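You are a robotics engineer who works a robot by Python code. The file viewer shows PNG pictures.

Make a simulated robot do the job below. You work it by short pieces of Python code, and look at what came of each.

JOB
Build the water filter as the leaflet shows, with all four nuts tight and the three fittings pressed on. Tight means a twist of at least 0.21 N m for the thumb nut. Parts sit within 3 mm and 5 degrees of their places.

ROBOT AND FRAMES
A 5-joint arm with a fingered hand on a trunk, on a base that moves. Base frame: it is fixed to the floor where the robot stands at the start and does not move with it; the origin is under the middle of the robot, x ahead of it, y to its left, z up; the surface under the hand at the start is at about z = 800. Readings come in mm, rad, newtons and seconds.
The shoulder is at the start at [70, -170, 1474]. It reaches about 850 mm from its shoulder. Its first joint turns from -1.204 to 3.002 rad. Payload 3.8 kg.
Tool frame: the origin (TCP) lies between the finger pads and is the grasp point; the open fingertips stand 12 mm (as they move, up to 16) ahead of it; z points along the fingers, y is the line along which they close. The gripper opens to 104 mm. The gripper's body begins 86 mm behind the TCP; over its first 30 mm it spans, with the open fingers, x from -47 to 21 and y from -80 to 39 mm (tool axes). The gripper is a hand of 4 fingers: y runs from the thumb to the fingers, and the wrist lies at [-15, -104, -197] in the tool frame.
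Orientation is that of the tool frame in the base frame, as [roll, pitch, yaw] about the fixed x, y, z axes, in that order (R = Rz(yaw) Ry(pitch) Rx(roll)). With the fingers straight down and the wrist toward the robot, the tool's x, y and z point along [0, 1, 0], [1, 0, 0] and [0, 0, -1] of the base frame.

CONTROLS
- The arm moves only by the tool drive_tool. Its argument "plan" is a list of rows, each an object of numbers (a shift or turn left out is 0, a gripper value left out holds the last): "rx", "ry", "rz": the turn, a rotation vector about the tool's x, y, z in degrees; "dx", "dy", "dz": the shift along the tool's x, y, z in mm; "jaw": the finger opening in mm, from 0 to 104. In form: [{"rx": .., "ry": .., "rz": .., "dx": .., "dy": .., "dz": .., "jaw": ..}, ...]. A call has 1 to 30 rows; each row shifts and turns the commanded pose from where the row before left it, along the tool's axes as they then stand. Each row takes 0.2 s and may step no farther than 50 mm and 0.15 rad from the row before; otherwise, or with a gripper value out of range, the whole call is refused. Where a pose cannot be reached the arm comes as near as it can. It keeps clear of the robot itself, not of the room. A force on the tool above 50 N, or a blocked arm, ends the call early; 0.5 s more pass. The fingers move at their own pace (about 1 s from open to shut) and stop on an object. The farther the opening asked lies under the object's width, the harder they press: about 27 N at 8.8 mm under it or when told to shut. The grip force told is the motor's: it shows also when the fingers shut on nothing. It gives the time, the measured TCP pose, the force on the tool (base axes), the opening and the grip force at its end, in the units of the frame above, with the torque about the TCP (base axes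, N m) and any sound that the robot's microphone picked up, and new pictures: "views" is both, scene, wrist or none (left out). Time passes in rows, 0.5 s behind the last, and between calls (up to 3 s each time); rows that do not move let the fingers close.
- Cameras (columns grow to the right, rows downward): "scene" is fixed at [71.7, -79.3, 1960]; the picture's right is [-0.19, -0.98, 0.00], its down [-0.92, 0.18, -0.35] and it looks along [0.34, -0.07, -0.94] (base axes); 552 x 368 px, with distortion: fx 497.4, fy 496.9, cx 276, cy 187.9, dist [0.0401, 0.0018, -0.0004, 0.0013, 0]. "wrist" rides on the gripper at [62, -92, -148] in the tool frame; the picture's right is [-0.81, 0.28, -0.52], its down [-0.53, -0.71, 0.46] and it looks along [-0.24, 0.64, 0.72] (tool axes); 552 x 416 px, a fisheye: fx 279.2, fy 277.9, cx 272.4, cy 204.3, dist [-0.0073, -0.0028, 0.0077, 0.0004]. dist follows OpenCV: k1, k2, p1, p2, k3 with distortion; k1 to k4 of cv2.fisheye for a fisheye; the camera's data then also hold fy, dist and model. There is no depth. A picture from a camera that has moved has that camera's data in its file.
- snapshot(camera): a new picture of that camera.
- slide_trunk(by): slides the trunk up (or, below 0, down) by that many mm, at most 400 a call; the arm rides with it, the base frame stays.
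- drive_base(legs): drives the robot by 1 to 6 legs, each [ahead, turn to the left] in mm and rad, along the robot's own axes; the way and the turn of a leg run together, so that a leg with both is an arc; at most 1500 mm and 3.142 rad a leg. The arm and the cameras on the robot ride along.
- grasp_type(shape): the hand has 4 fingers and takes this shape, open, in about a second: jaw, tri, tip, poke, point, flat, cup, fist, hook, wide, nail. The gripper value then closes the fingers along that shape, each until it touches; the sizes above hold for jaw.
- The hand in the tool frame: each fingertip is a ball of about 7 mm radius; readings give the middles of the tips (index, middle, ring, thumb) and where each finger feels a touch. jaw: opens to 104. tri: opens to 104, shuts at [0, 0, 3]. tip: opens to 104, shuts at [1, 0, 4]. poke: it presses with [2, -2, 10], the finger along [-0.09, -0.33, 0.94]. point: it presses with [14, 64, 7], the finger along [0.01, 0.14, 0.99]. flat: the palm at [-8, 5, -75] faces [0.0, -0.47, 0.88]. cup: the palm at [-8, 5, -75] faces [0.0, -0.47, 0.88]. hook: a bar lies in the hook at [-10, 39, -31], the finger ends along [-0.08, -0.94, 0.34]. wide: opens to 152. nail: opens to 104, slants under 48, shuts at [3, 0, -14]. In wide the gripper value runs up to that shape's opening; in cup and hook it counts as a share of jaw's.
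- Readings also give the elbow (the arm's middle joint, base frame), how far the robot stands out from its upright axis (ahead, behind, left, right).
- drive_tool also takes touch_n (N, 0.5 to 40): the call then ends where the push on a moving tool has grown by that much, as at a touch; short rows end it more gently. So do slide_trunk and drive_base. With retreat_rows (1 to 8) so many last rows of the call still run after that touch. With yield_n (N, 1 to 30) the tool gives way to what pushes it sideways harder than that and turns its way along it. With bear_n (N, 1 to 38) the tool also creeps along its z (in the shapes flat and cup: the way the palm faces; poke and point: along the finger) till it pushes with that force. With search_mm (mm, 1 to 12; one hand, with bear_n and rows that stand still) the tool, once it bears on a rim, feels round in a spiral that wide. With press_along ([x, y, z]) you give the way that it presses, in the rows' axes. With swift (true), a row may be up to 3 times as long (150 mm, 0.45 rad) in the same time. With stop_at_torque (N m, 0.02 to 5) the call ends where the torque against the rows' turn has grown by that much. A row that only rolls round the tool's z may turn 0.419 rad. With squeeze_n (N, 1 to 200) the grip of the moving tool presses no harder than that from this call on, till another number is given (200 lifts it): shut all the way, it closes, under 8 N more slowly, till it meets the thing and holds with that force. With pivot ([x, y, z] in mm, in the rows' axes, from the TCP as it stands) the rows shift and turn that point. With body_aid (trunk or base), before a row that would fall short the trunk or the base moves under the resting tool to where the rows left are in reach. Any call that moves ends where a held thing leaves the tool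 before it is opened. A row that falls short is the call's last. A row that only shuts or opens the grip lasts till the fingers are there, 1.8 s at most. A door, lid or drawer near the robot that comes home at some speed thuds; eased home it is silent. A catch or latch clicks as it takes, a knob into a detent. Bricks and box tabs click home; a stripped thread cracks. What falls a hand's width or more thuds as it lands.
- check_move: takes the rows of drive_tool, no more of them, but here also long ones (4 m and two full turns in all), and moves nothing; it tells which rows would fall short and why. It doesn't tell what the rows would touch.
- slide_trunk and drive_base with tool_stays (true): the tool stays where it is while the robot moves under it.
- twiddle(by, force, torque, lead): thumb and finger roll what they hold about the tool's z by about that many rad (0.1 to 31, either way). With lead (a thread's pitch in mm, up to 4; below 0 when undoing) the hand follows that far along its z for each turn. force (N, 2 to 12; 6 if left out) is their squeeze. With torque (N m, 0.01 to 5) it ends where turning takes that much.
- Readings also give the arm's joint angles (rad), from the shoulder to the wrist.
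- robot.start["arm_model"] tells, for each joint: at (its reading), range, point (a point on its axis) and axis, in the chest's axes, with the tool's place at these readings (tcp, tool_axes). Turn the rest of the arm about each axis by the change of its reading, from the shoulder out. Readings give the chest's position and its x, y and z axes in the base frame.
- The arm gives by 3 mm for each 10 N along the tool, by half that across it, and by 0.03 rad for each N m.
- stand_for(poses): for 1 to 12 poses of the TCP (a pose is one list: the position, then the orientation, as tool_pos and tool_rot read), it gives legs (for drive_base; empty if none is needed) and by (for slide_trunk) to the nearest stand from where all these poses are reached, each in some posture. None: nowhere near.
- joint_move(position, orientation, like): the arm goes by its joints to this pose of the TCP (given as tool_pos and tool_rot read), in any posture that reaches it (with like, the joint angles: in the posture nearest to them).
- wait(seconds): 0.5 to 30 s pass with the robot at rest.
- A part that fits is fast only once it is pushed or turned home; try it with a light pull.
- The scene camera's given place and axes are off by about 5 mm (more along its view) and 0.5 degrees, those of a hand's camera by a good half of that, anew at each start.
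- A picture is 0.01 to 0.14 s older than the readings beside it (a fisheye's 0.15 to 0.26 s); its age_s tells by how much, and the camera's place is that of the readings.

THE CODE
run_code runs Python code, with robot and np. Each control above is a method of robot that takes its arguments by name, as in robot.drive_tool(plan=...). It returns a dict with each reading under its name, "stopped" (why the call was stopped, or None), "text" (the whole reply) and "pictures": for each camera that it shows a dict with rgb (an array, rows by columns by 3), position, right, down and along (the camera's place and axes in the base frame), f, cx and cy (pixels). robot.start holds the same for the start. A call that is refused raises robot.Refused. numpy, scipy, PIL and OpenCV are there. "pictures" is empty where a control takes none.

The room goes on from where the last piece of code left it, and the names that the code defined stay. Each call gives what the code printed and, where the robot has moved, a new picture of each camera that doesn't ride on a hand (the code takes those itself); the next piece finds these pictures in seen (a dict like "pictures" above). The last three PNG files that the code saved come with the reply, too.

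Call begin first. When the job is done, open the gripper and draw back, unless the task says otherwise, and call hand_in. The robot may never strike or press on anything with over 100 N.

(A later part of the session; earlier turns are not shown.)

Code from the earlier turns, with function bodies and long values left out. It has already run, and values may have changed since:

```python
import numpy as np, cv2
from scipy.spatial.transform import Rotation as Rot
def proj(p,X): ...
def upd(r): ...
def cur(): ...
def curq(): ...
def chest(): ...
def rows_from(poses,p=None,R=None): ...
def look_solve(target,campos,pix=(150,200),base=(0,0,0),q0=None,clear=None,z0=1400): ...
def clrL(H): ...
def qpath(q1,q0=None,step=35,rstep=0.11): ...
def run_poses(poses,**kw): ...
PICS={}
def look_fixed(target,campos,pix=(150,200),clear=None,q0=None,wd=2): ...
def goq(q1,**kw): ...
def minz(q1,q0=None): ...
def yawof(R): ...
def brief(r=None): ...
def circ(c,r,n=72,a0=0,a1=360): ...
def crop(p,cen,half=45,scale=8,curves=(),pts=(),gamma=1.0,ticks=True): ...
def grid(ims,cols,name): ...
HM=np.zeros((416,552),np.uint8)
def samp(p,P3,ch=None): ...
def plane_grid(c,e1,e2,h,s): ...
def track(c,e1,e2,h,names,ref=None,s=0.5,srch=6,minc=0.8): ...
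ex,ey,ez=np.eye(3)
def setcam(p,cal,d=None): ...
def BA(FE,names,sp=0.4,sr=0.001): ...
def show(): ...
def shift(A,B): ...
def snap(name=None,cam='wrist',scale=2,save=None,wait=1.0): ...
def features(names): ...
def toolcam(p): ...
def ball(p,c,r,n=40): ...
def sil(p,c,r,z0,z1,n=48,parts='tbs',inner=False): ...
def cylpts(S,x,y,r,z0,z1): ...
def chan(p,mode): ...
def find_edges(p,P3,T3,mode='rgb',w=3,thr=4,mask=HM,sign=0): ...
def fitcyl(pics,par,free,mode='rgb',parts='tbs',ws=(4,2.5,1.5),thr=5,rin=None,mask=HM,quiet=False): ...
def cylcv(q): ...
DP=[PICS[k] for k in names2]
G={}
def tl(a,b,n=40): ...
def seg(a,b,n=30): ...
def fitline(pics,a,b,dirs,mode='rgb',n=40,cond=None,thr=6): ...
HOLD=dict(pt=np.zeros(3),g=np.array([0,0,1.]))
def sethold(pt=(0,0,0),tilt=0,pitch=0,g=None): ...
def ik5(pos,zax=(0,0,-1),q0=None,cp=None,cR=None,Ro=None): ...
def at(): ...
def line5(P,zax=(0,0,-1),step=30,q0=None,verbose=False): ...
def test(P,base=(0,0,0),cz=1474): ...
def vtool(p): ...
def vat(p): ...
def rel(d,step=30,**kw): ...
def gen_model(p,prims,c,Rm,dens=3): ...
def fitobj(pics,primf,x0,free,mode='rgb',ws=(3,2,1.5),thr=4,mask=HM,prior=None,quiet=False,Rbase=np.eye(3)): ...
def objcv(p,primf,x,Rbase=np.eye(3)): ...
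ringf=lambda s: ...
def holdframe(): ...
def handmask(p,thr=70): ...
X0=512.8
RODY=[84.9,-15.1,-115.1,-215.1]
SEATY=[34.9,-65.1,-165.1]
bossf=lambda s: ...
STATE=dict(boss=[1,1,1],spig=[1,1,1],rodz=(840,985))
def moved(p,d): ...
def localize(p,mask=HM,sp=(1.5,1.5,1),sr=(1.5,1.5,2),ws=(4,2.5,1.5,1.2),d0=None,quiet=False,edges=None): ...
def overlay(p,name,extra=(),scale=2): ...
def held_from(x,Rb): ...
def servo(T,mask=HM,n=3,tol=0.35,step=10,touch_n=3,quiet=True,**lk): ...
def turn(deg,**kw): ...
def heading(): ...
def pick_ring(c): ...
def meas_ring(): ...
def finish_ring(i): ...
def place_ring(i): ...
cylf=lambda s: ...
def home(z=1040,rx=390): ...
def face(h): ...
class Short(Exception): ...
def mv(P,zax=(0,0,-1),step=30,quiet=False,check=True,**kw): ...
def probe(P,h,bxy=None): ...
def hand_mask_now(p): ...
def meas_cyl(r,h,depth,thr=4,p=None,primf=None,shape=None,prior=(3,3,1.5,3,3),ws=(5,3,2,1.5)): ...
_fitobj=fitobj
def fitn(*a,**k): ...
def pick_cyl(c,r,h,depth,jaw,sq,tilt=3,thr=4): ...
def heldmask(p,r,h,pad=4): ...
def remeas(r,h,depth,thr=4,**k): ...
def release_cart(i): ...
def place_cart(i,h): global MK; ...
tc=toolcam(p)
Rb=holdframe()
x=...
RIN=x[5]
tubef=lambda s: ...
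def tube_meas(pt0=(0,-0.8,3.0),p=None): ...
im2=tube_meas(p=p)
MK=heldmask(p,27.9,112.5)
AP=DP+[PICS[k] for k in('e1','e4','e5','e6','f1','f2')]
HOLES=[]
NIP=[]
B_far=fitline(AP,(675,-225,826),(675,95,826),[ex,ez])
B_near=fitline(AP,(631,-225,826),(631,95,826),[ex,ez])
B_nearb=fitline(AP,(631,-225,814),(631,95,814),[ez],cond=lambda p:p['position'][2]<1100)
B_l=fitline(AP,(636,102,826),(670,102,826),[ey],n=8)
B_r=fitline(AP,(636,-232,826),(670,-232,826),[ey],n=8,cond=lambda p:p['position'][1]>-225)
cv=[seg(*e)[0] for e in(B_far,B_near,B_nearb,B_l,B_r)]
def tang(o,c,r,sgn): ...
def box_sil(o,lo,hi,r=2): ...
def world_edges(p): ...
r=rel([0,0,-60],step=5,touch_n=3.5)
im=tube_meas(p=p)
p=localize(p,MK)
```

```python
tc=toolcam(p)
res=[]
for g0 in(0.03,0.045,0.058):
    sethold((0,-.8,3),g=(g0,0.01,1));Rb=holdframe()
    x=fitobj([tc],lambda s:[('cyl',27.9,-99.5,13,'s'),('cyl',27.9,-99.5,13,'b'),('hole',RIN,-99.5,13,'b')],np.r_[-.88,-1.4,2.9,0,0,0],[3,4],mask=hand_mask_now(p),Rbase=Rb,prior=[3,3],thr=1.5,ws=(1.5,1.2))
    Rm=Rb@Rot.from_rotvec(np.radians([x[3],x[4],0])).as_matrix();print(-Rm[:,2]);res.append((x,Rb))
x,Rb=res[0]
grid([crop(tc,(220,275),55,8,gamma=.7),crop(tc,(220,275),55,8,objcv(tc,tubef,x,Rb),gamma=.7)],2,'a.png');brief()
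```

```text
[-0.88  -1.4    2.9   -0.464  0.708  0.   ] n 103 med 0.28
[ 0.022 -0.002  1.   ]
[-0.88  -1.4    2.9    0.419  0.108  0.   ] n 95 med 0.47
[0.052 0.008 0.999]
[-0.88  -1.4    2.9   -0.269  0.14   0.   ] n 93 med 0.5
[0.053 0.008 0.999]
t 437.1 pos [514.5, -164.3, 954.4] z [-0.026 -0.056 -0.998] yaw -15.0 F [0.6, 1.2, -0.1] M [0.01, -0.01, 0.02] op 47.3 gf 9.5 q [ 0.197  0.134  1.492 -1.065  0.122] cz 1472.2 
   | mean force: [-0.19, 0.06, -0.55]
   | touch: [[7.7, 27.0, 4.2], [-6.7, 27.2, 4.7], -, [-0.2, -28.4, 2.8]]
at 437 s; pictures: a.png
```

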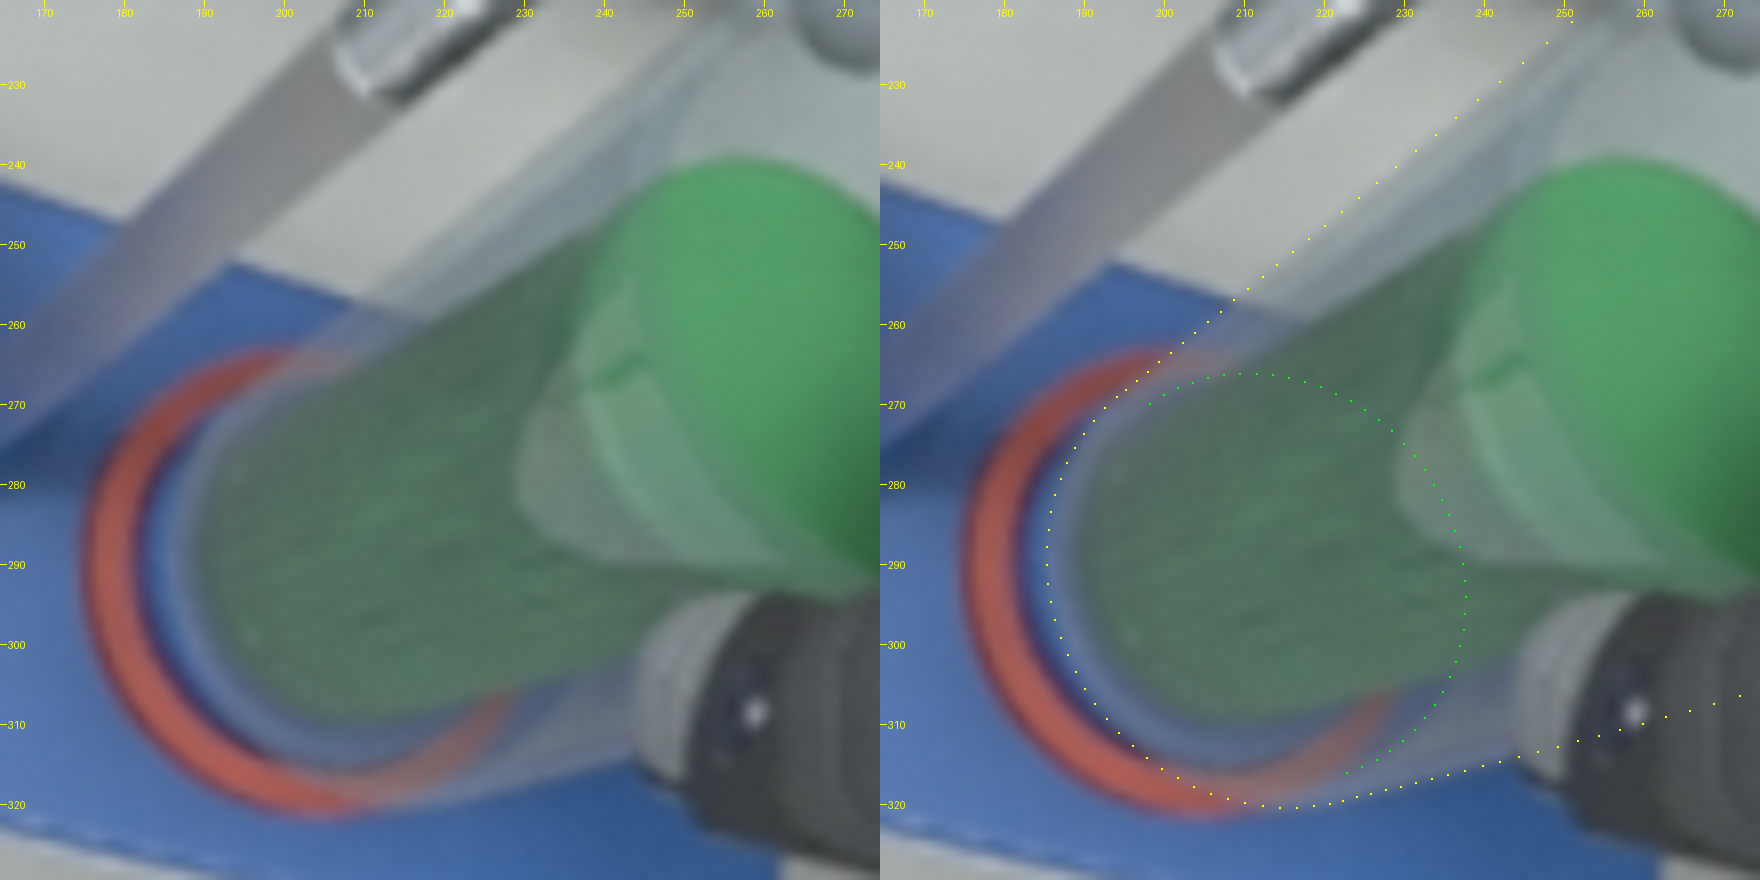

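```python
def tube_meas2(p,pt0=(-.88,-1.4,2.9)):
    tc=toolcam(p);m=hand_mask_now(p);best=None;g00=HOLD['g'].copy()
    for dx in(-.035,-.018,0,.018,.035):
      for dy in(-.012,.012):
        sethold(pt0,g=g00+[dx,dy,0]);Rb=holdframe()
        x=_fitobj([tc],tubef,np.r_[pt0,0,0,0],[3,4],mask=m,Rbase=Rb,prior=[3,3],thr=1.2,ws=(1.5,1.2),quiet=True)
        Rm=Rb@Rot.from_rotvec(np.radians([x[3],x[4],0])).as_matrix();pr=tubef(0);sc=0
        for i,S in gen_model(tc,pr,x[:3],Rm):
            P3=x[:3]+cylpts(S,0,0,*pr[i][1:4])@Rm.T
            T3=np.where(((S[:,1]==0)|(S[:,1]==1))[:,None],np.c_[-np.sin(S[:,0]),np.cos(S[:,0]),0*S[:,0]],ez)@Rm.T
            e,n,okk=find_edges(tc,P3,T3,'rgb',1.2,1.2,m);sc+=(okk&(np.linalg.norm(e-proj(tc,P3),axis=1)<.45)).sum()
        if best is None or sc>best[0]:best=(sc,x,Rb,-Rm[:,2])
    sc,x,Rb,g=best;sethold(np.array(pt0)+g*99.5,g=g);print('score',sc,HOLD)
    return crop(tc,(220,275),55,6,objcv(tc,tubef,x,Rb),gamma=.7)
sethold(g=(.04,0,1));im=tube_meas2(p)
p=servo((X0,SEATY[2],849),MK,n=2,step=2,tol=.5)
p=snap();im2=tube_meas2(p);p=localize(p,MK);grid([im,im2],2,'a.png');brief()
```

```text
score 76 {'pt': array([  1.204,  -1.605, 102.378]), 'g': array([ 0.021, -0.002,  1.   ])}
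loc d [ 0.053  0.882  0.319  0.314  0.559 -2.457] n 324 inl 282 med 0.15 | held at [ 510.96  -168.392  851.871] tilt [-1.302 -1.856]
loc d [ 0.278  0.271  0.812  1.332 -0.029 -0.738] n 313 inl 270 med 0.15 | held at [ 513.207 -165.154  848.618] tilt [0.126 0.065]
score 80 {'pt': array([  0.979,  -1.328, 102.383]), 'g': array([0.019, 0.001, 1.   ])}
loc d [ 0.365  0.266  0.894  1.149 -0.067 -0.725] n 316 inl 277 med 0.15 | held at [ 513.359 -165.503  848.601] tilt [ 0.23  -0.118]
t 440.6 pos [515.2, -165.6, 951.9] z [-0.001 -0.022 -1.   ] yaw -18.0 F [-0.9, 0.4, -0.5] M [0.0, -0.05, 0.02] op 47.3 gf 10.0 q [ 0.185  0.138  1.491 -1.038  0.192] cz 1472.2 
   | mean force: [-0.09, -0.02, -0.66]
   | touch: [[6.8, 26.9, 3.8], [-7.1, 26.6, 4.1], -, [-0.4, -28.1, 2.4]]
at 441 s; pictures: scene, a.png
```

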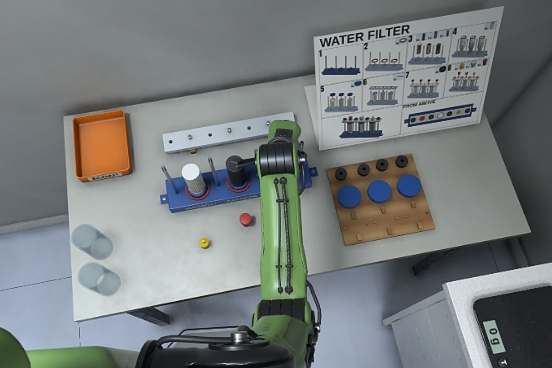

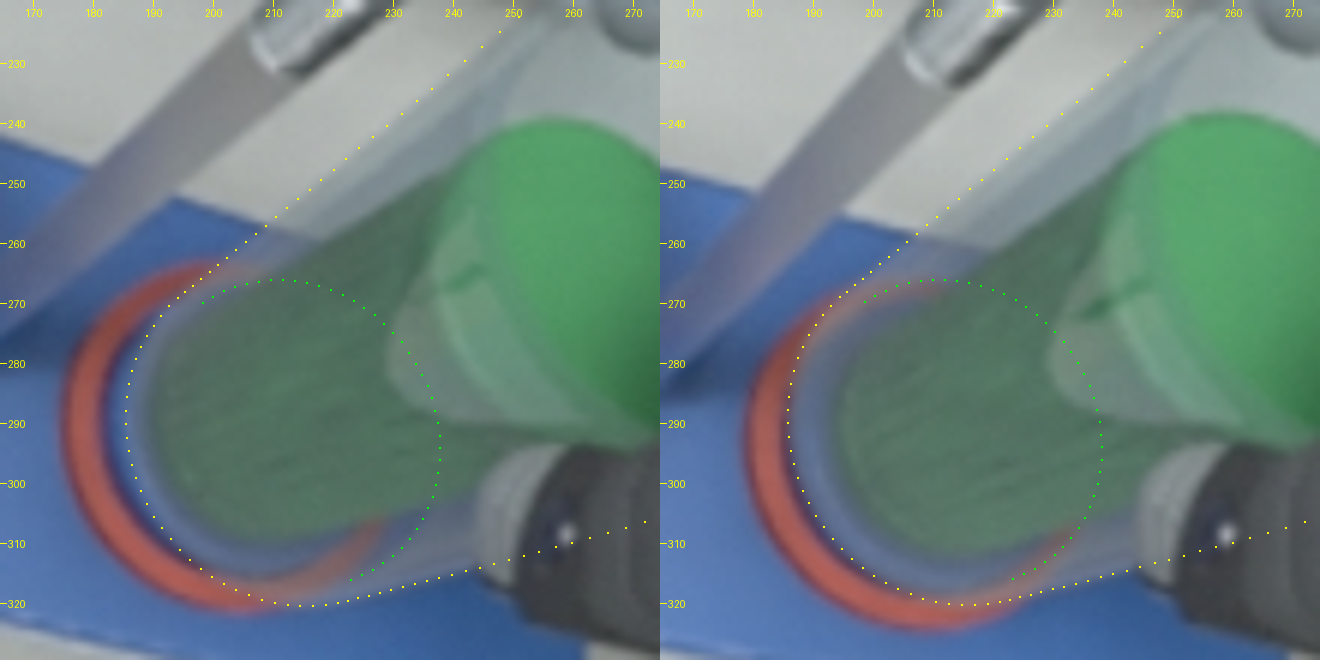

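```python
r=rel([-.3,.3,-16],step=1.5,touch_n=4)
p=localize(snap(),MK);brief();crop(p,(220,275),55,6,gamma=.7).save('a.png')
```

```text
t 443.6 pos [515.0, -164.7, 938.2] z [ 0.    -0.018 -1.   ] yaw -17.9 F [0.3, 0.8, 0.6] M [0.02, -0.02, -0.01] op 47.4 gf 9.3 q [ 0.185  0.134  1.445 -0.991  0.19 ] cz 1473.5 STOP: stopped in row 11: the force on the tool changed by as much as was asked; the commanded pose now lies on the row's line, as far along as the tool got
   | touch: [[6.8, 25.9, 3.8], [-6.9, 26.9, 4.3], -, [0.4, -28.0, 2.9]]
   | stopped in row 11: the force on the tool changed by as much as was asked; the commanded pose now lies on the row's line, as far along as the tool got
loc d [-0.15   0.142  0.016  0.092 -0.835 -1.338] n 333 inl 287 med 0.15 | held at [ 512.734 -165.19   836.214] tilt [-0.097  0.031]
t 444.6 pos [515.0, -164.9, 938.4] z [-0.008 -0.019 -1.   ] yaw -17.8 F [0.1, -0.3, 1.2] M [0.01, 0.01, 0.0] op 47.4 gf 10.1 q [ 0.188  0.134  1.442 -1.     0.188] cz 1473.5 
   | mean force: [0.12, 0.01, 0.53]
   | touch: [[6.9, 27.1, 4.2], [-6.9, 27.7, 4.0], -, [0.3, -27.2, 3.5]]
at 445 s; pictures: scene, a.png
```

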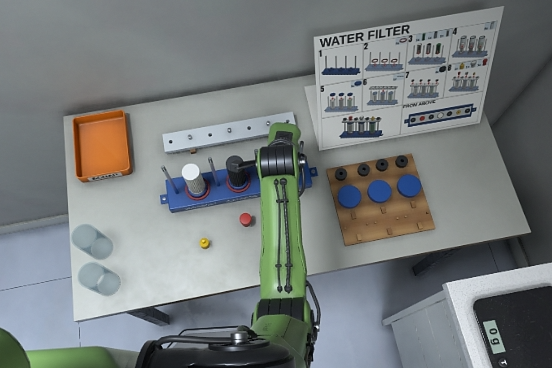

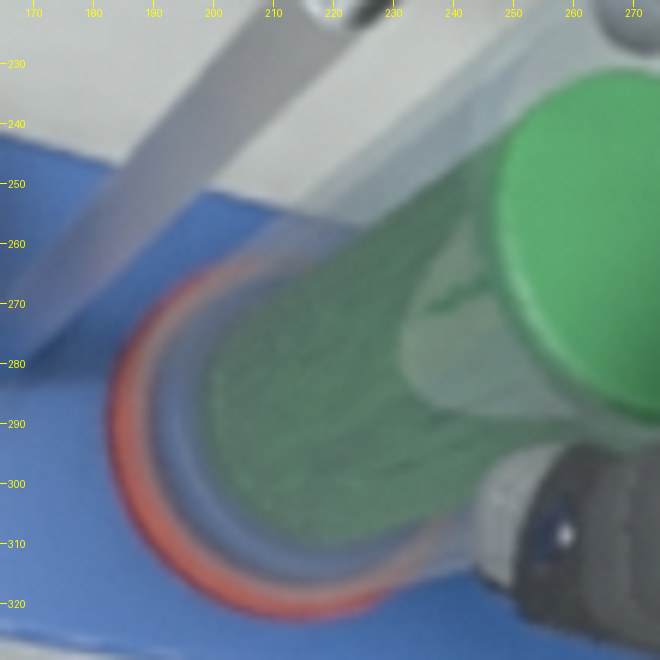

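```python
def release_tube(i):
    upd(robot.drive_tool(plan=[dict(jaw=72)]))
    sethold((0,-1,3.5),g=HOLD['g'])
    rel([0,0,35],step=7,touch_n=4,quiet=True);rel([0,0,55],step=20,quiet=True)
    p=localize(snap('last'))
    pf=lambda s:[('cyl',27.9,0,112.5,'tns'),('hole',25,0,112.5,'f')]
    x,n,med=fitn([p],pf,[X0,SEATY[i],836,0,0,0],range(5),prior=[1,1,1,2,2],thr=2,ws=(2,1.5))
    return crop(p,x[:3]+[0,0,60],70,5,objcv(p,pf,x))
release_tube(2).save('a.png')
mv((430,-150,1030),quiet=True);mv(home(1020),quiet=True);face(43)
p=pick_cyl(G['t2'],27.9,112.5,13,78,14,thr=2,tilt=2)
```

```text
loc d [ 0.627 -0.894  1.503  1.75   5.14  -1.769] n 418 inl 348 med 0.2 | held at [ 513.65  -164.939 1025.967] tilt [-0.436  0.126]
[ 512.681 -165.239  837.924    0.191    0.093    0.   ] n 165 med 0.21
heading 43.1 [-0.1, 138.6, 1473.6] None
[421.672 282.172 800.      0.      0.     27.9   112.5  ] n 97 med 0.21
[417.812 282.638 932.311]
t 462.0 pos [420.9, 282.5, 902.2] z [ 0.026 -0.025 -0.999] yaw 42.2 F [0.4, -0.5, 0.0] M [0.02, -0.01, -0.05] op 78.0 gf 0.0 q [-0.236  0.061  1.78  -0.897  0.037] cz 1473.6 
[421.694 281.461 800.      0.      0.     27.9   112.5  ] n 75 med 0.1
[420.923 281.974 898.782]
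t 464.9 pos [421.1, 284.3, 901.6] z [ 0.026 -0.025 -0.999] yaw 42.2 F [0.4, 0.9, -0.3] M [-0.01, 0.02, 0.0] op 47.1 gf 13.4 q [-0.234  0.061  1.778 -0.897  0.037] cz 1473.6 
   | mean force: [-0.03, 0.05, 0.3]
   | touch: [[7.7, 26.0, 3.8], [-8.6, 24.5, 4.2], -, [-0.5, -29.3, 2.8]]
t 467.2 pos [421.5, 283.5, 917.2] z [ 0.027 -0.026 -0.999] yaw 42.2 F [-0.1, -0.1, -1.4] M [0.03, -0.01, 0.03] op 47.1 gf 14.6 q [-0.241  0.063  1.84  -0.951  0.038] cz 1473.6 
   | mean force: [0.07, 0.3, -0.64]
   | touch: [[8.1, 25.6, 3.8], [-8.2, 24.9, 3.8], -, [0.4, -29.0, 2.3]]
at 467 s; pictures: scene, a.png
```

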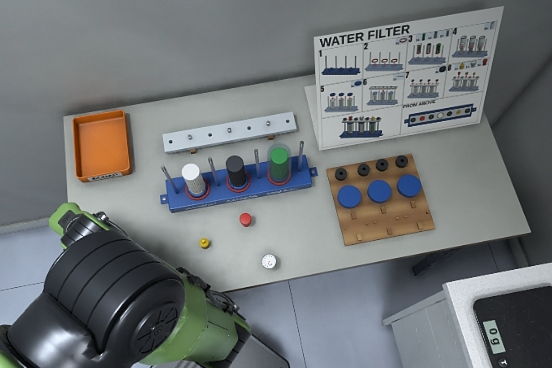

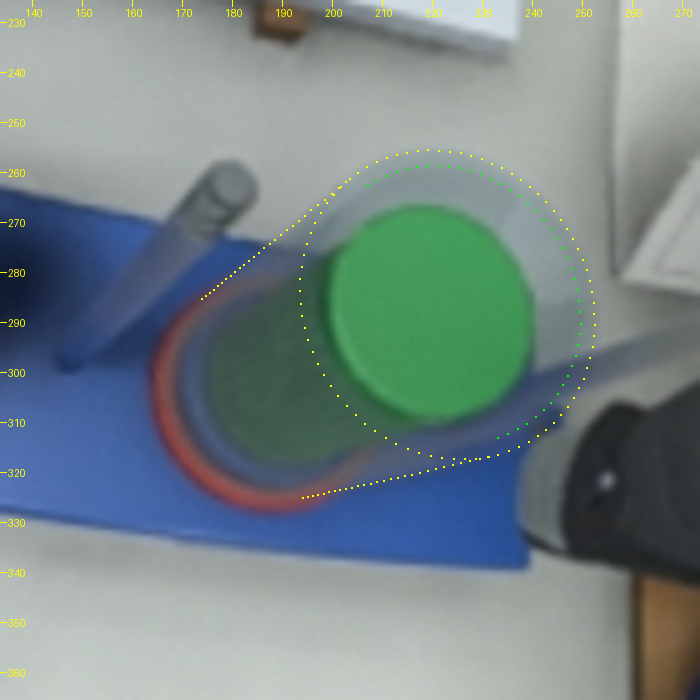

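```python
def tube_to(i,h):
    global MK,PT0
    g=HOLD['g'];sethold(np.array([0,-1.5,2.5])+g*99.5,g=g)
    rel([0,0,140],quiet=True);mv(home(958),quiet=True);face(h)
    mv((400,SEATY[i],950),quiet=True)
    im=tube_meas(pt0=(0,-1.8,2.5));PT0=HOLD['pt']-HOLD['g']*99.5
    mv((430,SEATY[i],958),quiet=True)
    r=mv((X0,SEATY[i],956),step=15,touch_n=3.5,quiet=True);assert not r['stopped']
    p=snap();im2=tube_meas2(p,PT0);MK=heldmask(p,27.9,112.5)
    p=servo((X0,SEATY[i],950),MK,n=2,tol=1)
    r=rel([0,0,-60],step=5,touch_n=3.5,quiet=True);assert not r['stopped']
    p=servo((X0,SEATY[i],852),MK,n=1,step=5)
    p=snap();im3=tube_meas2(p,PT0)
    p=servo((X0,SEATY[i],849),MK,n=2,step=2,tol=.5)
    p=snap();im4=tube_meas2(p,PT0);p=localize(p,MK);grid([im,im2,im3,im4],2,'a.png');brief()
    return p
p=tube_to(1,0)
```

```text
heading 0.1 [-0.3, 138.1, 1473.6] None
[-0.341 -1.95   2.388  0.298 -0.405  0.   ] n 116 med 0.18
{'pt': array([  3.649,  -1.247, 101.806]), 'g': array([0.04 , 0.007, 0.999])}
score 93 {'pt': array([  3.649,  -1.055, 101.804]), 'g': array([0.04 , 0.009, 0.999])}
loc d [-0.812  0.897  0.883 -0.428  2.593 -1.084] n 330 inl 257 med 0.14 | held at [512.426 -64.252 956.054] tilt [-0.101  0.242]
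loc d [ 1.19   0.898  0.76  -0.212  1.405 -1.786] n 328 inl 253 med 0.16 | held at [511.226 -65.592 949.802] tilt [-0.725 -0.1  ]
loc d [-0.75   0.792  0.372  0.254  0.728 -1.97 ] n 296 inl 252 med 0.11 | held at [513.03  -65.354 949.53 ] tilt [ 0.093 -0.208]
loc d [-0.88   0.953 -0.617  0.148  0.226 -1.883] n 366 inl 313 med 0.17 | held at [513.302 -64.968 889.484] tilt [0.16  0.059]
loc d [ 0.401  0.69   1.356  0.139 -0.256 -1.539] n 353 inl 307 med 0.16 | held at [513.956 -63.864 852.134] tilt [0.116 0.161]
score 68 {'pt': array([  2.488,  -1.422, 101.847]), 'g': array([0.028, 0.005, 1.   ])}
loc d [ 0.468  0.594  1.42   0.227 -0.327 -1.587] n 355 inl 309 med 0.15 | held at [513.577 -65.1   852.228] tilt [-0.145 -0.49 ]
loc d [ 0.003  0.912  0.481 -0.868  0.675 -1.613] n 350 inl 304 med 0.14 | held at [512.42  -66.114 848.853] tilt [-0.147 -0.226]
loc d [-0.31   0.305  0.128 -0.097  0.954 -0.369] n 350 inl 294 med 0.14 | held at [511.948 -64.098 848.581] tilt [-0.065  0.261]
score 66 {'pt': array([  1.029,  -2.226, 101.878]), 'g': array([ 0.014, -0.003,  1.   ])}
loc d [-0.324  0.334  0.046 -0.145  0.941 -0.273] n 354 inl 299 med 0.15 | held at [510.991 -65.414 848.612] tilt [-0.614 -0.525]
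t 496.4 pos [514.7, -64.7, 950.3] z [-0.011 -0.025 -1.   ] yaw -5.9 F [0.6, -0.7, 0.1] M [0.01, -0.05, 0.03] op 46.2 gf 14.1 q [ 0.08   0.096  1.632 -1.079  0.12 ] cz 1474.0 
   | mean force: [-0.19, -0.05, -0.85]
   | touch: [[8.8, 26.1, 4.4], [-7.3, 25.1, 4.3], -, [-0.1, -28.0, 3.7]]
at 496 s; pictures: scene, a.png
```

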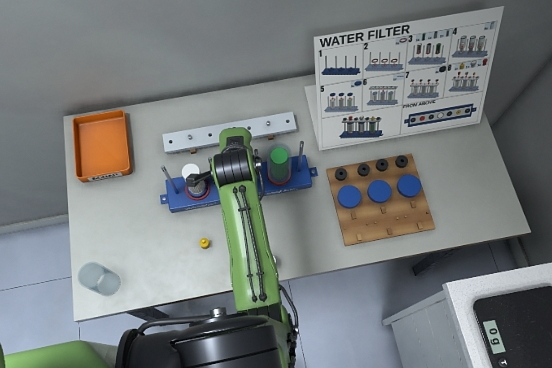

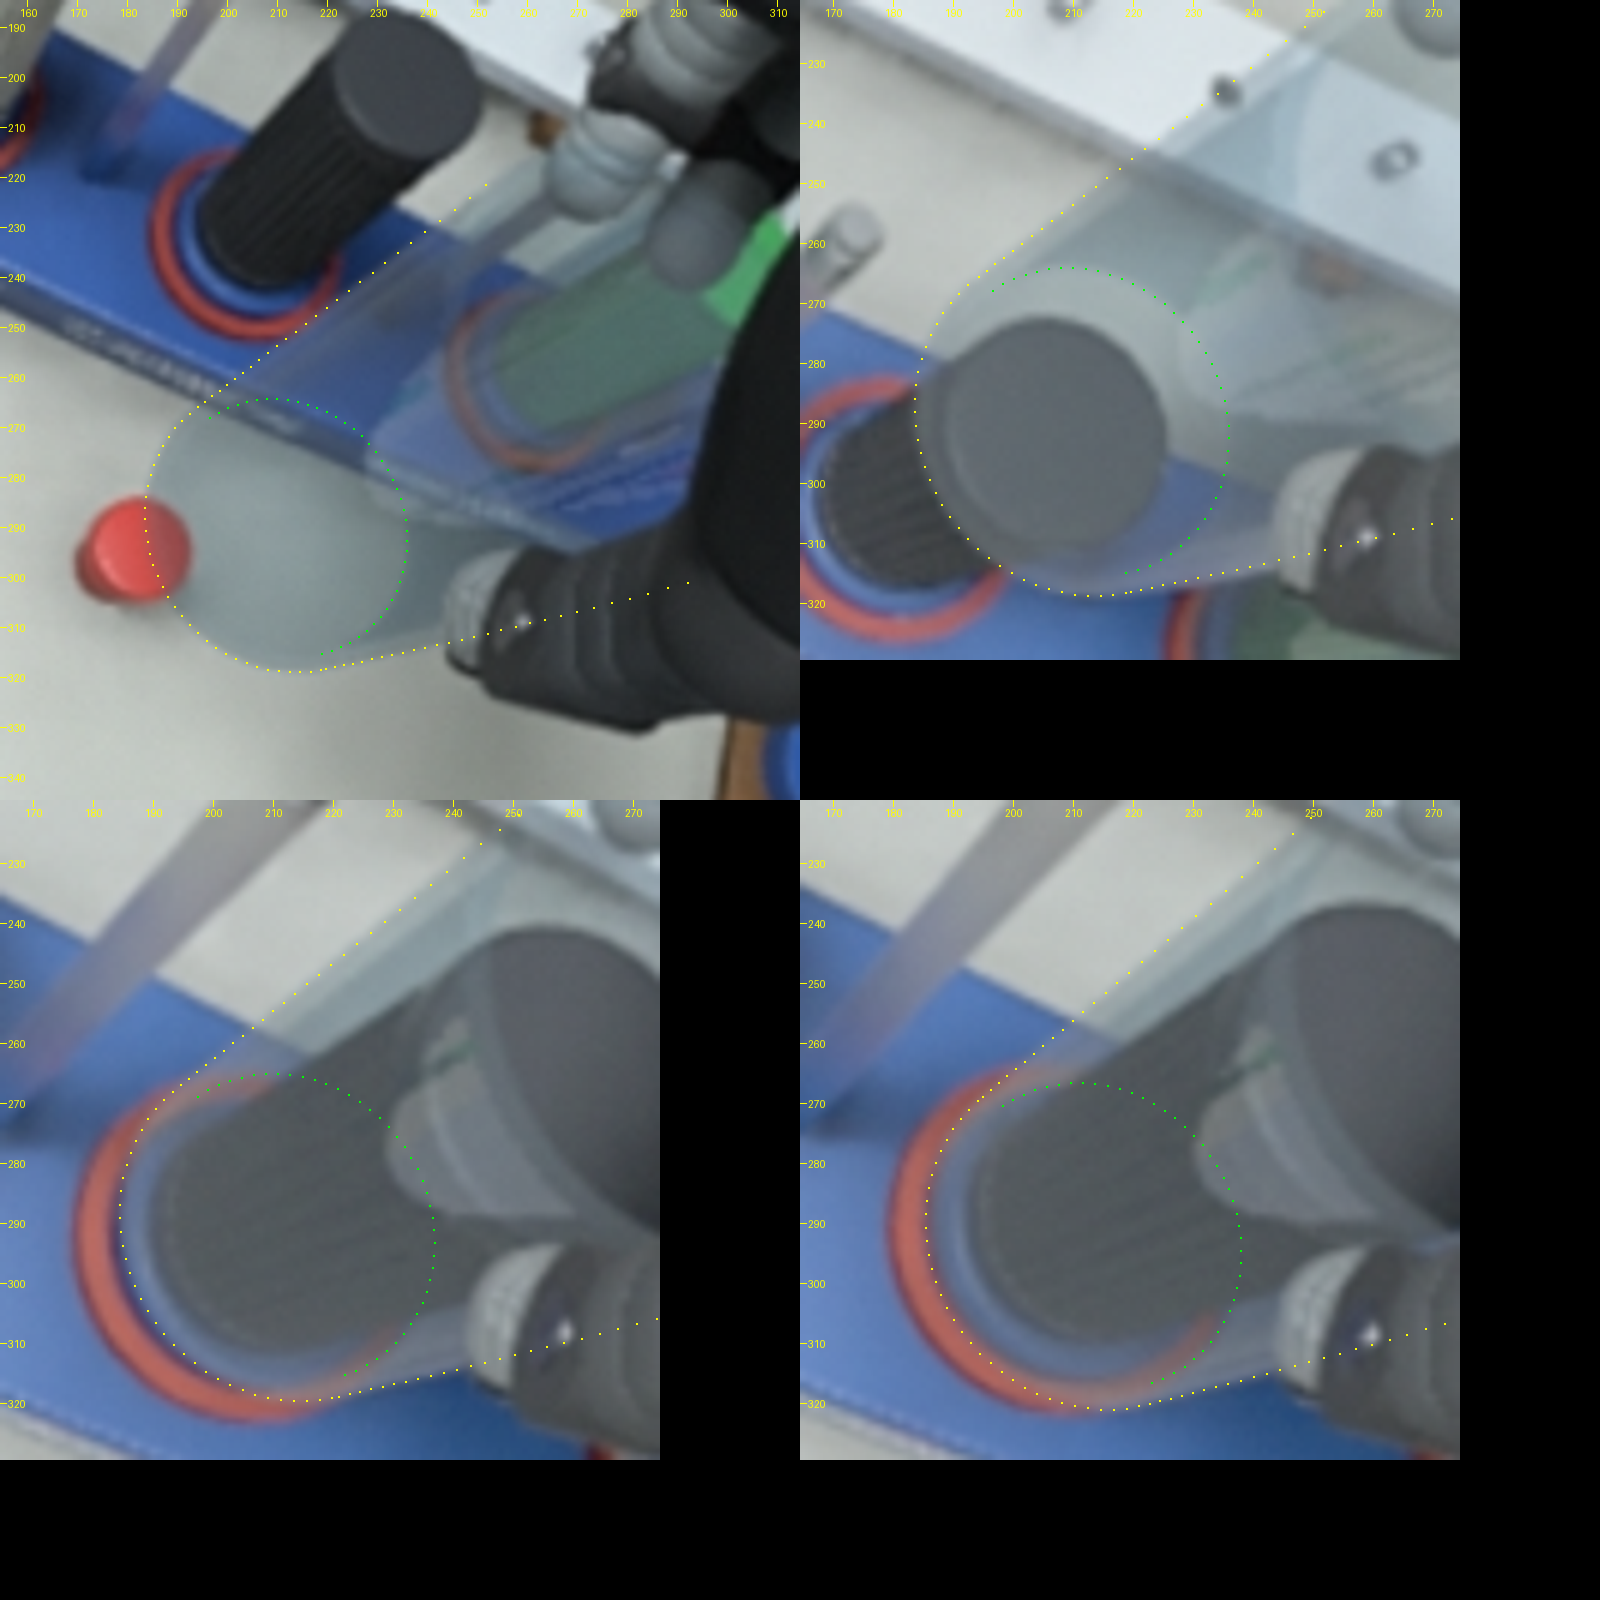

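```python
def nudge(d,step=2,quiet=True,**kw):
    d=np.array(d,float);n=max(1,int(np.ceil(np.linalg.norm(d)/step)));dl=cur()[1].T@d/n
    r=upd(robot.drive_tool(plan=[dict(dx=float(dl[0]),dy=float(dl[1]),dz=float(dl[2]))]*n,**kw))
    if not quiet or 'out of reach' in r['text']:brief()
    return r
nudge([1.5,0.2,0])
p=snap();im=tube_meas2(p,PT0);p=localize(p,MK)
r=nudge([0,0,-16],step=1.5,touch_n=4,quiet=False)
p=localize(snap(),MK);brief();grid([im,crop(p,(220,275),55,6,gamma=.7)],2,'a.png')
```

```text
score 69 {'pt': array([  0.509,  -1.451, 101.883]), 'g': array([0.009, 0.005, 1.   ])}
loc d [ 0.039  1.01  -0.578  0.759  0.981 -1.896] n 353 inl 302 med 0.15 | held at [513.293 -65.448 848.635] tilt [-0.211 -0.842]
t 501.1 pos [515.2, -64.8, 938.5] z [-0.011 -0.023 -1.   ] yaw -5.9 F [-0.1, 0.4, 0.5] M [-0.05, -0.01, 0.01] op 46.1 gf 13.5 q [ 0.084  0.094  1.581 -1.031  0.12 ] cz 1474.0 STOP: stopped in row 11: the force on the tool changed by as much as was asked; the commanded pose now lies on the row's line, as far along as the tool got
   | touch: [[7.7, 26.1, 3.8], [-7.3, 25.3, 4.0], -, [-0.2, -28.8, 2.9]]
   | stopped in row 11: the force on the tool changed by as much as was asked; the commanded pose now lies on the row's line, as far along as the tool got
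loc d [-0.381  0.928  0.38  -0.583  0.92  -1.541] n 342 inl 293 med 0.14 | held at [513.223 -66.872 835.686] tilt [-0.221 -0.853]
t 502.1 pos [515.1, -65.0, 938.3] z [-0.011 -0.025 -1.   ] yaw -5.9 F [-0.3, 0.1, 0.1] M [0.0, -0.02, -0.02] op 46.1 gf 13.7 q [ 0.084  0.096  1.581 -1.031  0.12 ] cz 1474.0 
   | mean force: [-0.12, -0.16, 0.89]
   | touch: [[9.7, 25.3, 4.0], [-8.0, 24.6, 3.4], -, [-0.4, -29.6, 3.5]]
at 502 s; pictures: scene, a.png
```

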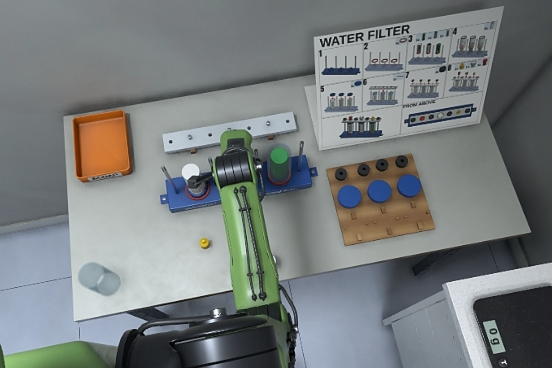

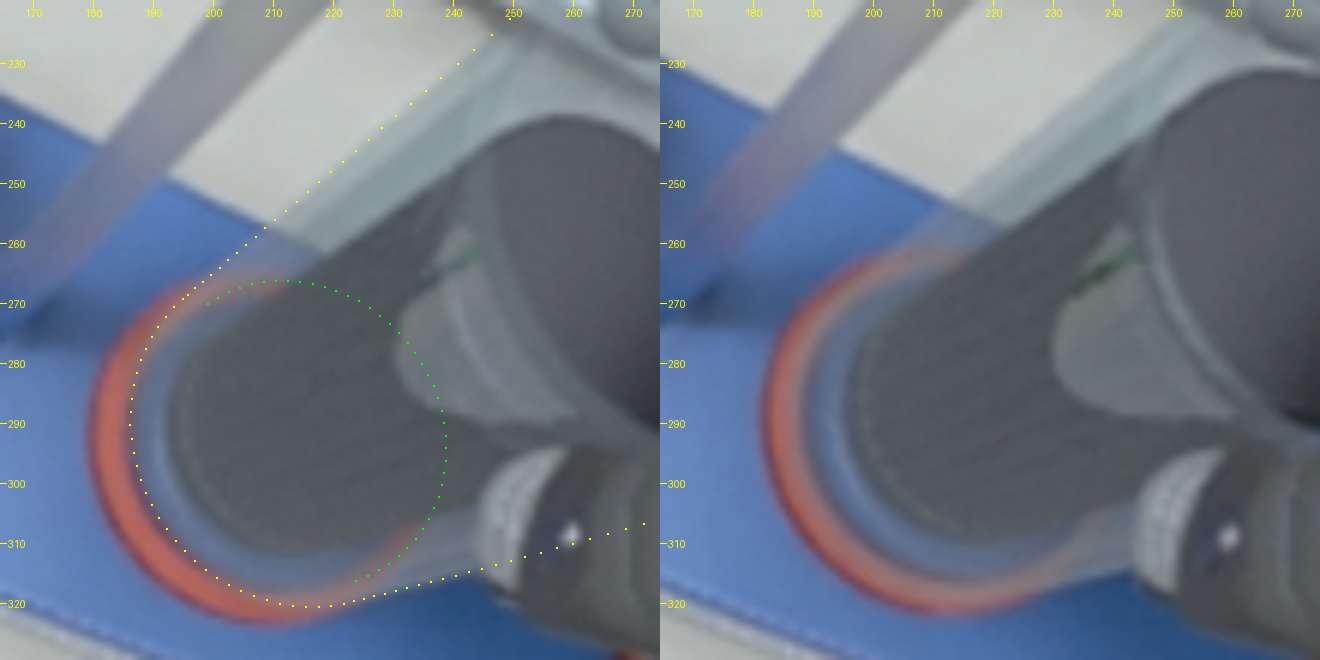

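```python
def servo(T,mask=HM,n=3,tol=0.35,step=10,touch_n=3.5,quiet=True,**lk):
    T=np.array(T,float)
    for i in range(n+1):
        p=localize(snap(wait=.7),mask,**lk);e=T-vat(p)
        if (np.linalg.norm(e[:2])<tol and abs(e[2])<1.2) or i==n:break
        r=(rel if np.linalg.norm(e)>5 else nudge)(e,step=step,touch_n=touch_n,quiet=quiet)
        if r['stopped']:brief();p=localize(snap(wait=.7),mask,**lk);break
    return p
release_tube(1).save('b.png')
mv((430,-60,1030),quiet=True);mv(home(1020),quiet=True);face(55)
p=pick_cyl(G['t1'],27.9,112.5,13,78,10,thr=2,tilt=2)
```

```text
loc d [ 1.101 -0.493 -0.184 -0.013  0.602 -0.593] n 376 inl 336 med 0.11 | held at [ 514.888  -64.438 1023.696] tilt [-0.032 -0.098]
[512.265 -64.796 836.91    0.369   0.338   0.   ] n 145 med 0.2
heading 54.7 [-0.9, 138.2, 1473.5] None
[333.321 271.94  800.      0.      0.     27.9   112.5  ] n 103 med 0.11
[331.867 271.115 929.612]
t 520.1 pos [333.3, 273.4, 904.5] z [ 0.032 -0.018 -0.999] yaw 53.2 F [0.1, 1.1, -0.6] M [-0.01, 0.02, 0.02] op 77.8 gf 0.1 q [-0.543  0.119  1.979 -0.791  0.108] cz 1473.9 
[332.289 272.26  800.      0.      0.     27.9   112.5  ] n 81 med 0.15
[331.768 272.36  899.739]
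t 523.2 pos [333.5, 273.4, 904.5] z [ 0.032 -0.018 -0.999] yaw 53.2 F [1.2, 1.0, -0.5] M [0.0, 0.03, 0.02] op 48.8 gf 9.8 q [-0.543  0.12   1.979 -0.791  0.108] cz 1473.9 
   | mean force: [0.25, 0.12, -0.06]
   | touch: [[7.1, 26.2, 4.6], [-7.1, 25.9, 2.5], -, [0.0, -27.0, 3.2]]
t 525.3 pos [333.8, 273.5, 919.8] z [ 0.024 -0.026 -0.999] yaw 52.7 F [0.8, 0.1, 0.4] M [-0.02, 0.0, 0.01] op 48.8 gf 9.8 q [-0.546  0.127  2.044 -0.862  0.124] cz 1473.9 
   | mean force: [0.09, -0.29, -0.85]
   | touch: [[7.5, 26.6, 4.1], [-7.1, 26.0, 2.6], -, [0.2, -27.8, 3.3]]
at 525 s; pictures: scene, b.png
```

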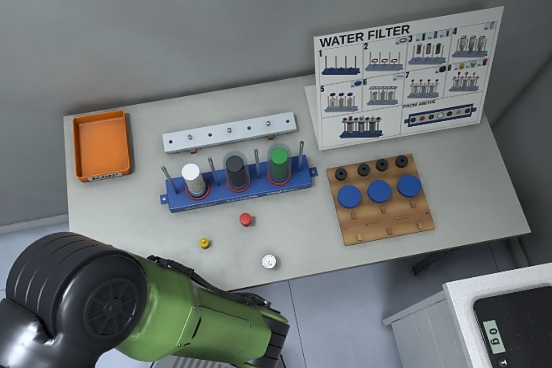

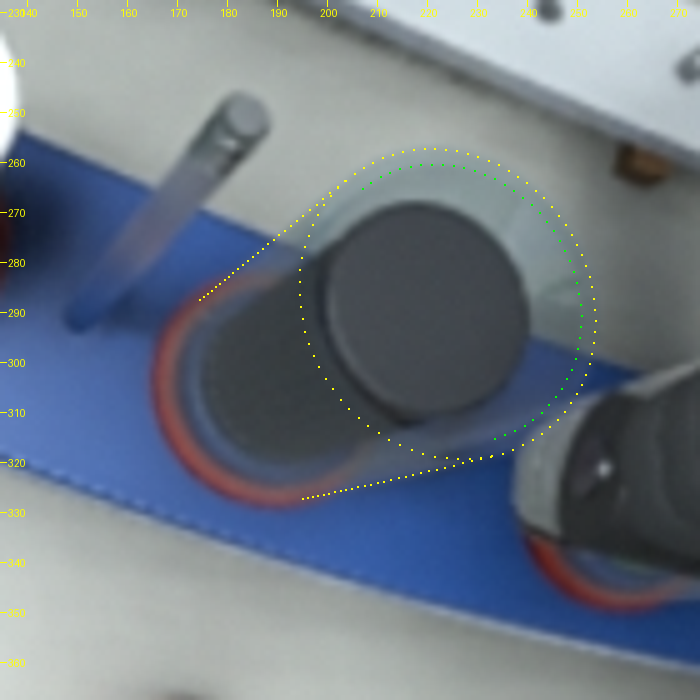

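```python
def tube_to(i,h):
    global MK,PT0
    g=HOLD['g'];sethold(np.array([0,-1.5,2.5])+g*99.5,g=g)
    rel([0,0,50],quiet=True);mv(home(958),quiet=True);face(h)
    mv((400,SEATY[i],950),quiet=True)
    im=tube_meas(pt0=(0,-1.2,3.2));PT0=HOLD['pt']-HOLD['g']*99.5
    mv((430,SEATY[i],958),quiet=True)
    r=mv((X0,SEATY[i],956),step=15,touch_n=3.5,quiet=True);assert not r['stopped']
    p=snap();im2=tube_meas2(p,PT0);MK=heldmask(p,27.9,112.5)
    p=servo((X0,SEATY[i],950),MK,n=2,tol=1)
    r=rel([0,0,-60],step=5,touch_n=3.5,quiet=True);assert not r['stopped']
    p=servo((X0,SEATY[i],852),MK,n=1,step=5)
    p=snap();im3=tube_meas2(p,PT0)
    p=servo((X0,SEATY[i],849),MK,n=2,step=2,tol=.5)
    p=snap();im4=tube_meas2(p,PT0);p=localize(p,MK);grid([im3,im4],2,'a.png');brief()
    return p
p=tube_to(0,8)
```

```text
heading 7.4 [-1.0, 139.2, 1473.2] None
[-0.536 -1.197  3.192  0.223 -0.199  0.   ] n 117 med 0.19
{'pt': array([  3.324,  -0.851, 102.617]), 'g': array([0.039, 0.003, 0.999])}
score 68 {'pt': array([ -0.786,  -1.704, 102.691]), 'g': array([-0.003, -0.005,  1.   ])}
loc d [-1.098  0.629  0.162 -0.96   0.061 -1.316] n 342 inl 267 med 0.25 | held at [511.224  28.862 957.174] tilt [ 0.189 -2.79 ]
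loc d [ 0.469  0.407 -1.223 -0.918  1.92  -2.447] n 339 inl 247 med 0.26 | held at [513.265  35.08  949.127] tilt [0.114 0.102]
loc d [ 0.247  1.25  -0.051 -1.068  1.277 -1.201] n 333 inl 236 med 0.19 | held at [513.337  36.599 890.371] tilt [-0.129  0.121]
loc d [-0.411  0.721 -0.853 -0.694  1.461 -0.159] n 323 inl 226 med 0.17 | held at [512.886  34.807 851.11 ] tilt [-0.073 -0.131]
score 71 {'pt': array([ -0.038,  -1.132, 102.691]), 'g': array([0.005, 0.001, 1.   ])}
loc d [-0.398  0.718 -0.798 -0.778  1.534 -0.253] n 320 inl 220 med 0.2 | held at [513.382  35.574 851.165] tilt [0.214 0.324]
loc d [-0.194  1.105 -0.969 -1.427  0.312  1.548] n 320 inl 231 med 0.2 | held at [512.285  34.585 849.861] tilt [0.192 0.304]
loc d [ 0.432  1.308 -0.405 -0.111  0.381  1.112] n 314 inl 208 med 0.21 | held at [513.445  34.264 848.305] tilt [0.25  0.239]
score 61 {'pt': array([ -0.069,  -0.993, 102.691]), 'g': array([0.005, 0.002, 1.   ])}
loc d [ 0.411  1.325 -0.448 -0.037  0.563  0.558] n 313 inl 214 med 0.18 | held at [513.49   34.222 848.224] tilt [0.32  0.229]
t 551.2 pos [514.2, 34.1, 952.1] z [ 0.002  0.001 -1.   ] yaw 4.9 F [0.4, -0.3, -0.5] M [0.02, 0.02, -0.01] op 47.8 gf 9.9 q [ 0.023  0.033  1.703 -1.077  0.054] cz 1472.5 
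   | mean force: [-0.07, 0.05, -0.69]
   | touch: [[6.7, 26.5, 4.9], [-7.0, 26.3, 2.3], -, [0.7, -27.9, 3.4]]
at 551 s; pictures: scene, a.png
```

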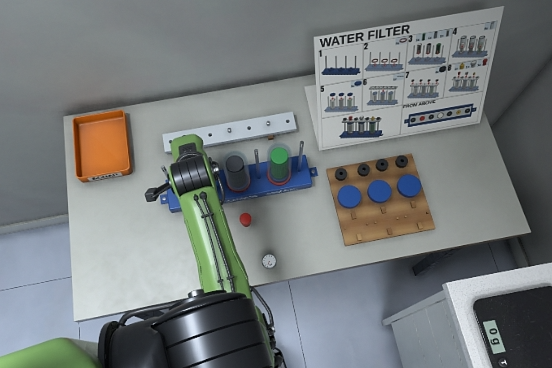

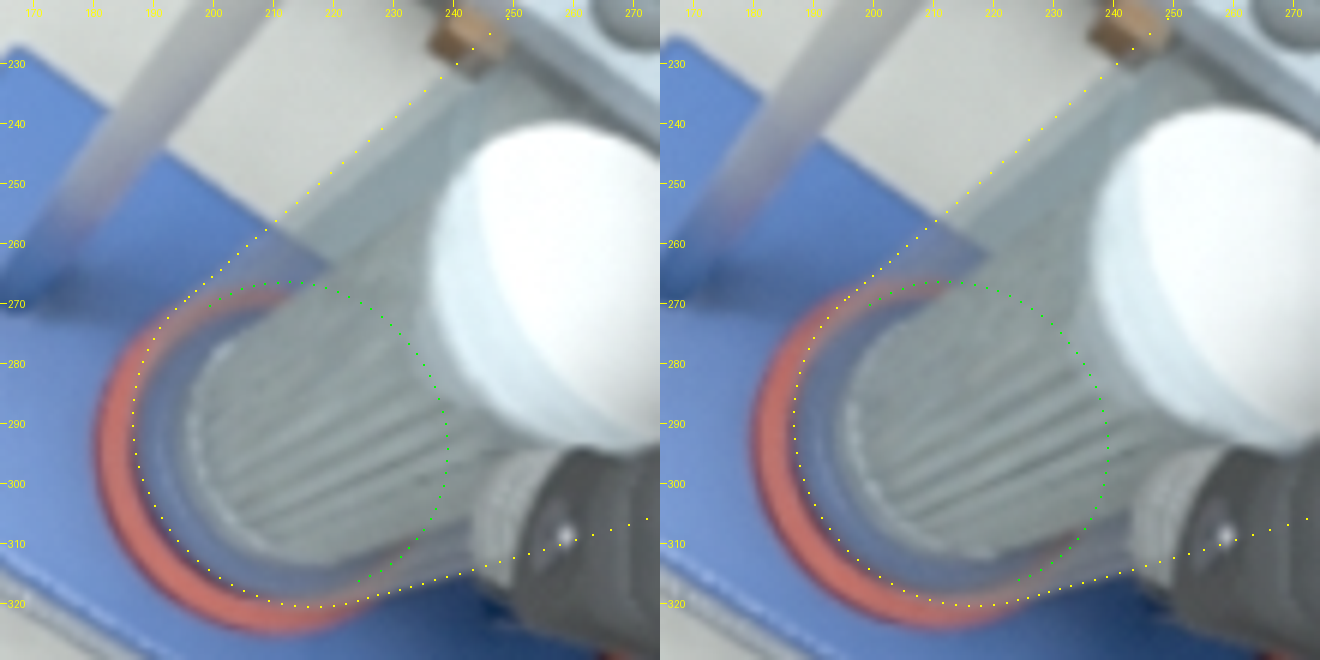

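```python
r=nudge([-.4,.5,-16],step=1.5,touch_n=4,quiet=False)
p=localize(snap(),MK);brief();im=crop(p,(220,275),55,6,gamma=.7)
if vat(p)[2]<838: grid([im,release_tube(0)],2,'a.png')
else: im.save('a.png');print('NOT DOWN')
```

```text
t 554.1 pos [514.3, 34.9, 940.6] z [ 0.002  0.003 -1.   ] yaw 4.9 F [-0.9, 0.1, 1.2] M [-0.02, 0.0, 0.02] op 47.8 gf 10.1 q [ 0.023  0.031  1.66  -1.035  0.052] cz 1474.0 STOP: stopped in row 11: the force on the tool changed by as much as was asked; the commanded pose now lies on the row's line, as far along as the tool got
   | touch: [[6.6, 26.3, 4.7], [-6.9, 26.0, 3.8], -, [-0.2, -28.9, 3.3]]
   | stopped in row 11: the force on the tool changed by as much as was asked; the commanded pose now lies on the row's line, as far along as the tool got
loc d [ 0.89   0.729 -0.498 -0.787  0.008  1.144] n 293 inl 199 med 0.2 | held at [513.416  35.216 836.523] tilt [0.243 0.348]
t 555.1 pos [514.2, 34.9, 940.6] z [ 0.002  0.003 -1.   ] yaw 4.9 F [-0.7, 0.2, 1.4] M [0.02, -0.02, 0.0] op 47.9 gf 10.6 q [ 0.023  0.031  1.662 -1.035  0.054] cz 1474.0 
   | mean force: [-0.15, 0.33, 1.17]
   | touch: [[6.0, 26.4, 3.5], [-6.9, 25.8, 4.0], -, [-1.0, -27.4, 2.4]]
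loc d [ 0.756  0.909 -0.095 -1.567  0.928 -2.371] n 390 inl 283 med 0.24 | held at [ 512.929   33.684 1024.831] tilt [-0.326  0.06 ]
[512.57   34.699 836.394   0.1     0.085   0.   ] n 170 med 0.21
at 560 s; pictures: scene, a.png
```

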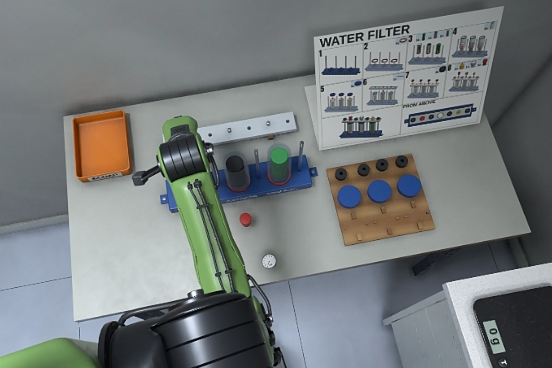

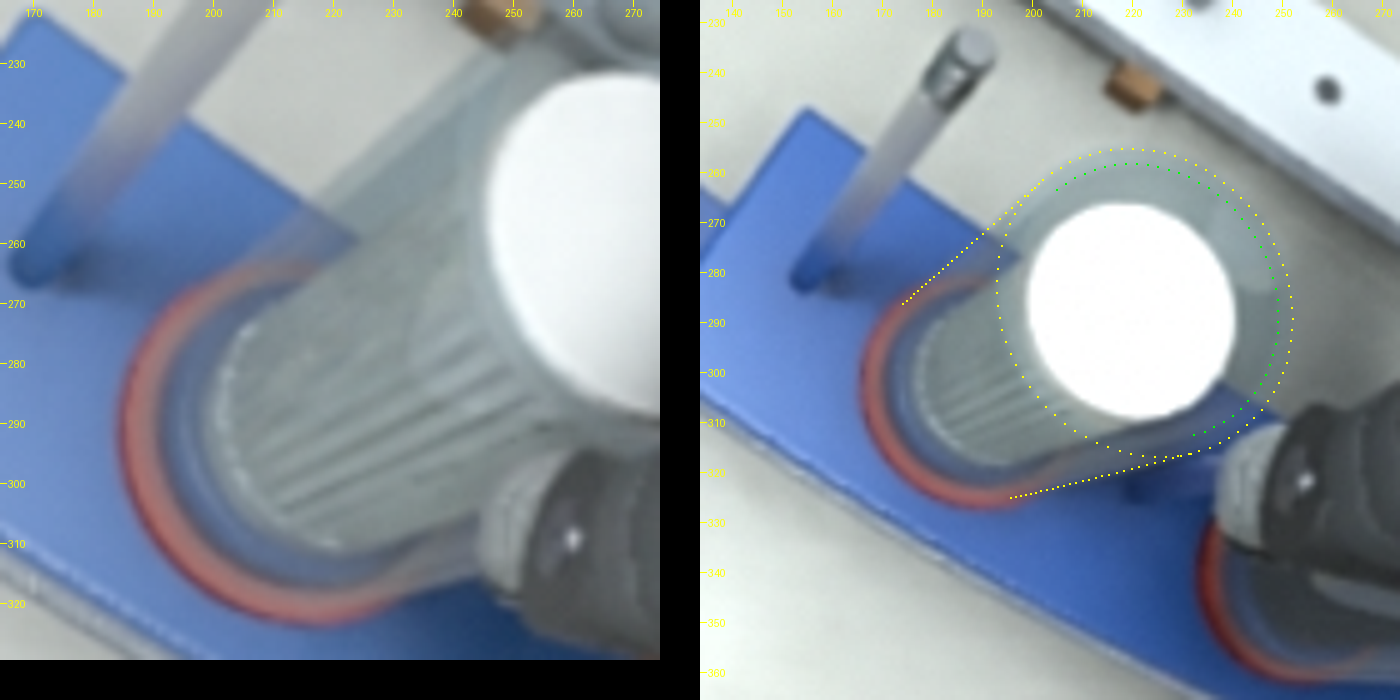

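```python
mv((430,40,1035),quiet=True);sethold();mv(home(1040),quiet=True)
face(90)
r=upd(robot.drive_base(legs=[[-50,0]]));print(r['chest position'],r['stopped'])
face(0);print(chest()[0],heading())
sethold((0,-1,3.5),2.5)
for cz in (1474,1420):
  for P_ in[(425,-321.4,822),(425,-395,822),(425,-469,822),(487,-470,822)]:test(P_,(0,89,0),cz)
for y in SEATY:test((X0,y,957),(0,89,0),1474)
```

```text
heading 91.1 [-0.7, 138.5, 1472.9] None
[0.9, 90.6, 1472.5] None
heading 0.1 [-0.3, 87.2, 1474.5] None
[  -0.3   87.2 1474.5] 0.13178006050824376
(425, -321.4, 822) (0, 89, 0) 1474 q [-0.028  0.41   1.145 -0.599  0.651] err 0.0 0.0 yaw -31.1
(425, -395, 822) (0, 89, 0) 1474 q [ 0.078  0.485  0.931 -0.572  0.81 ] err 0.0 0.0 yaw -43.1
(425, -469, 822) (0, 89, 0) 1474 q [ 0.306  0.537  0.503 -0.439  0.87 ] err 0.0 0.0 yaw -54.6
(487, -470, 822) (0, 89, 0) 1474 q [ 0.517  0.507  0.192 -0.165  0.625] err 18.5 4.7 yaw -44.0
(425, -321.4, 822) (0, 89, 0) 1420 q [-0.099  0.468  1.415 -0.837  0.767] err 0.0 0.0 yaw -35.5
(425, -395, 822) (0, 89, 0) 1420 q [-0.009  0.546  1.233 -0.856  0.966] err 0.0 0.0 yaw -49.9
(425, -469, 822) (0, 89, 0) 1420 q [ 0.152  0.596  0.942 -0.84   1.099] err 0.0 0.0 yaw -64.7
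(487, -470, 822) (0, 89, 0) 1420 q [ 0.423  0.545  0.578 -0.624  0.829] err 0.0 0.0 yaw -55.9
(512.8, 34.9, 957) (0, 89, 0) 1474 q [ 0.102 -0.206  1.613 -1.099 -0.417] err 0.0 0.0 yaw 20.5
(512.8, -65.1, 957) (0, 89, 0) 1474 q [ 0.077 -0.006  1.67  -1.1   -0.082] err 0.0 0.0 yaw 3.8
(512.8, -165.1, 957) (0, 89, 0) 1474 q [ 0.079  0.196  1.644 -1.103  0.256] err 0.0 0.0 yaw -12.8
at 572 s; pictures: scene
```

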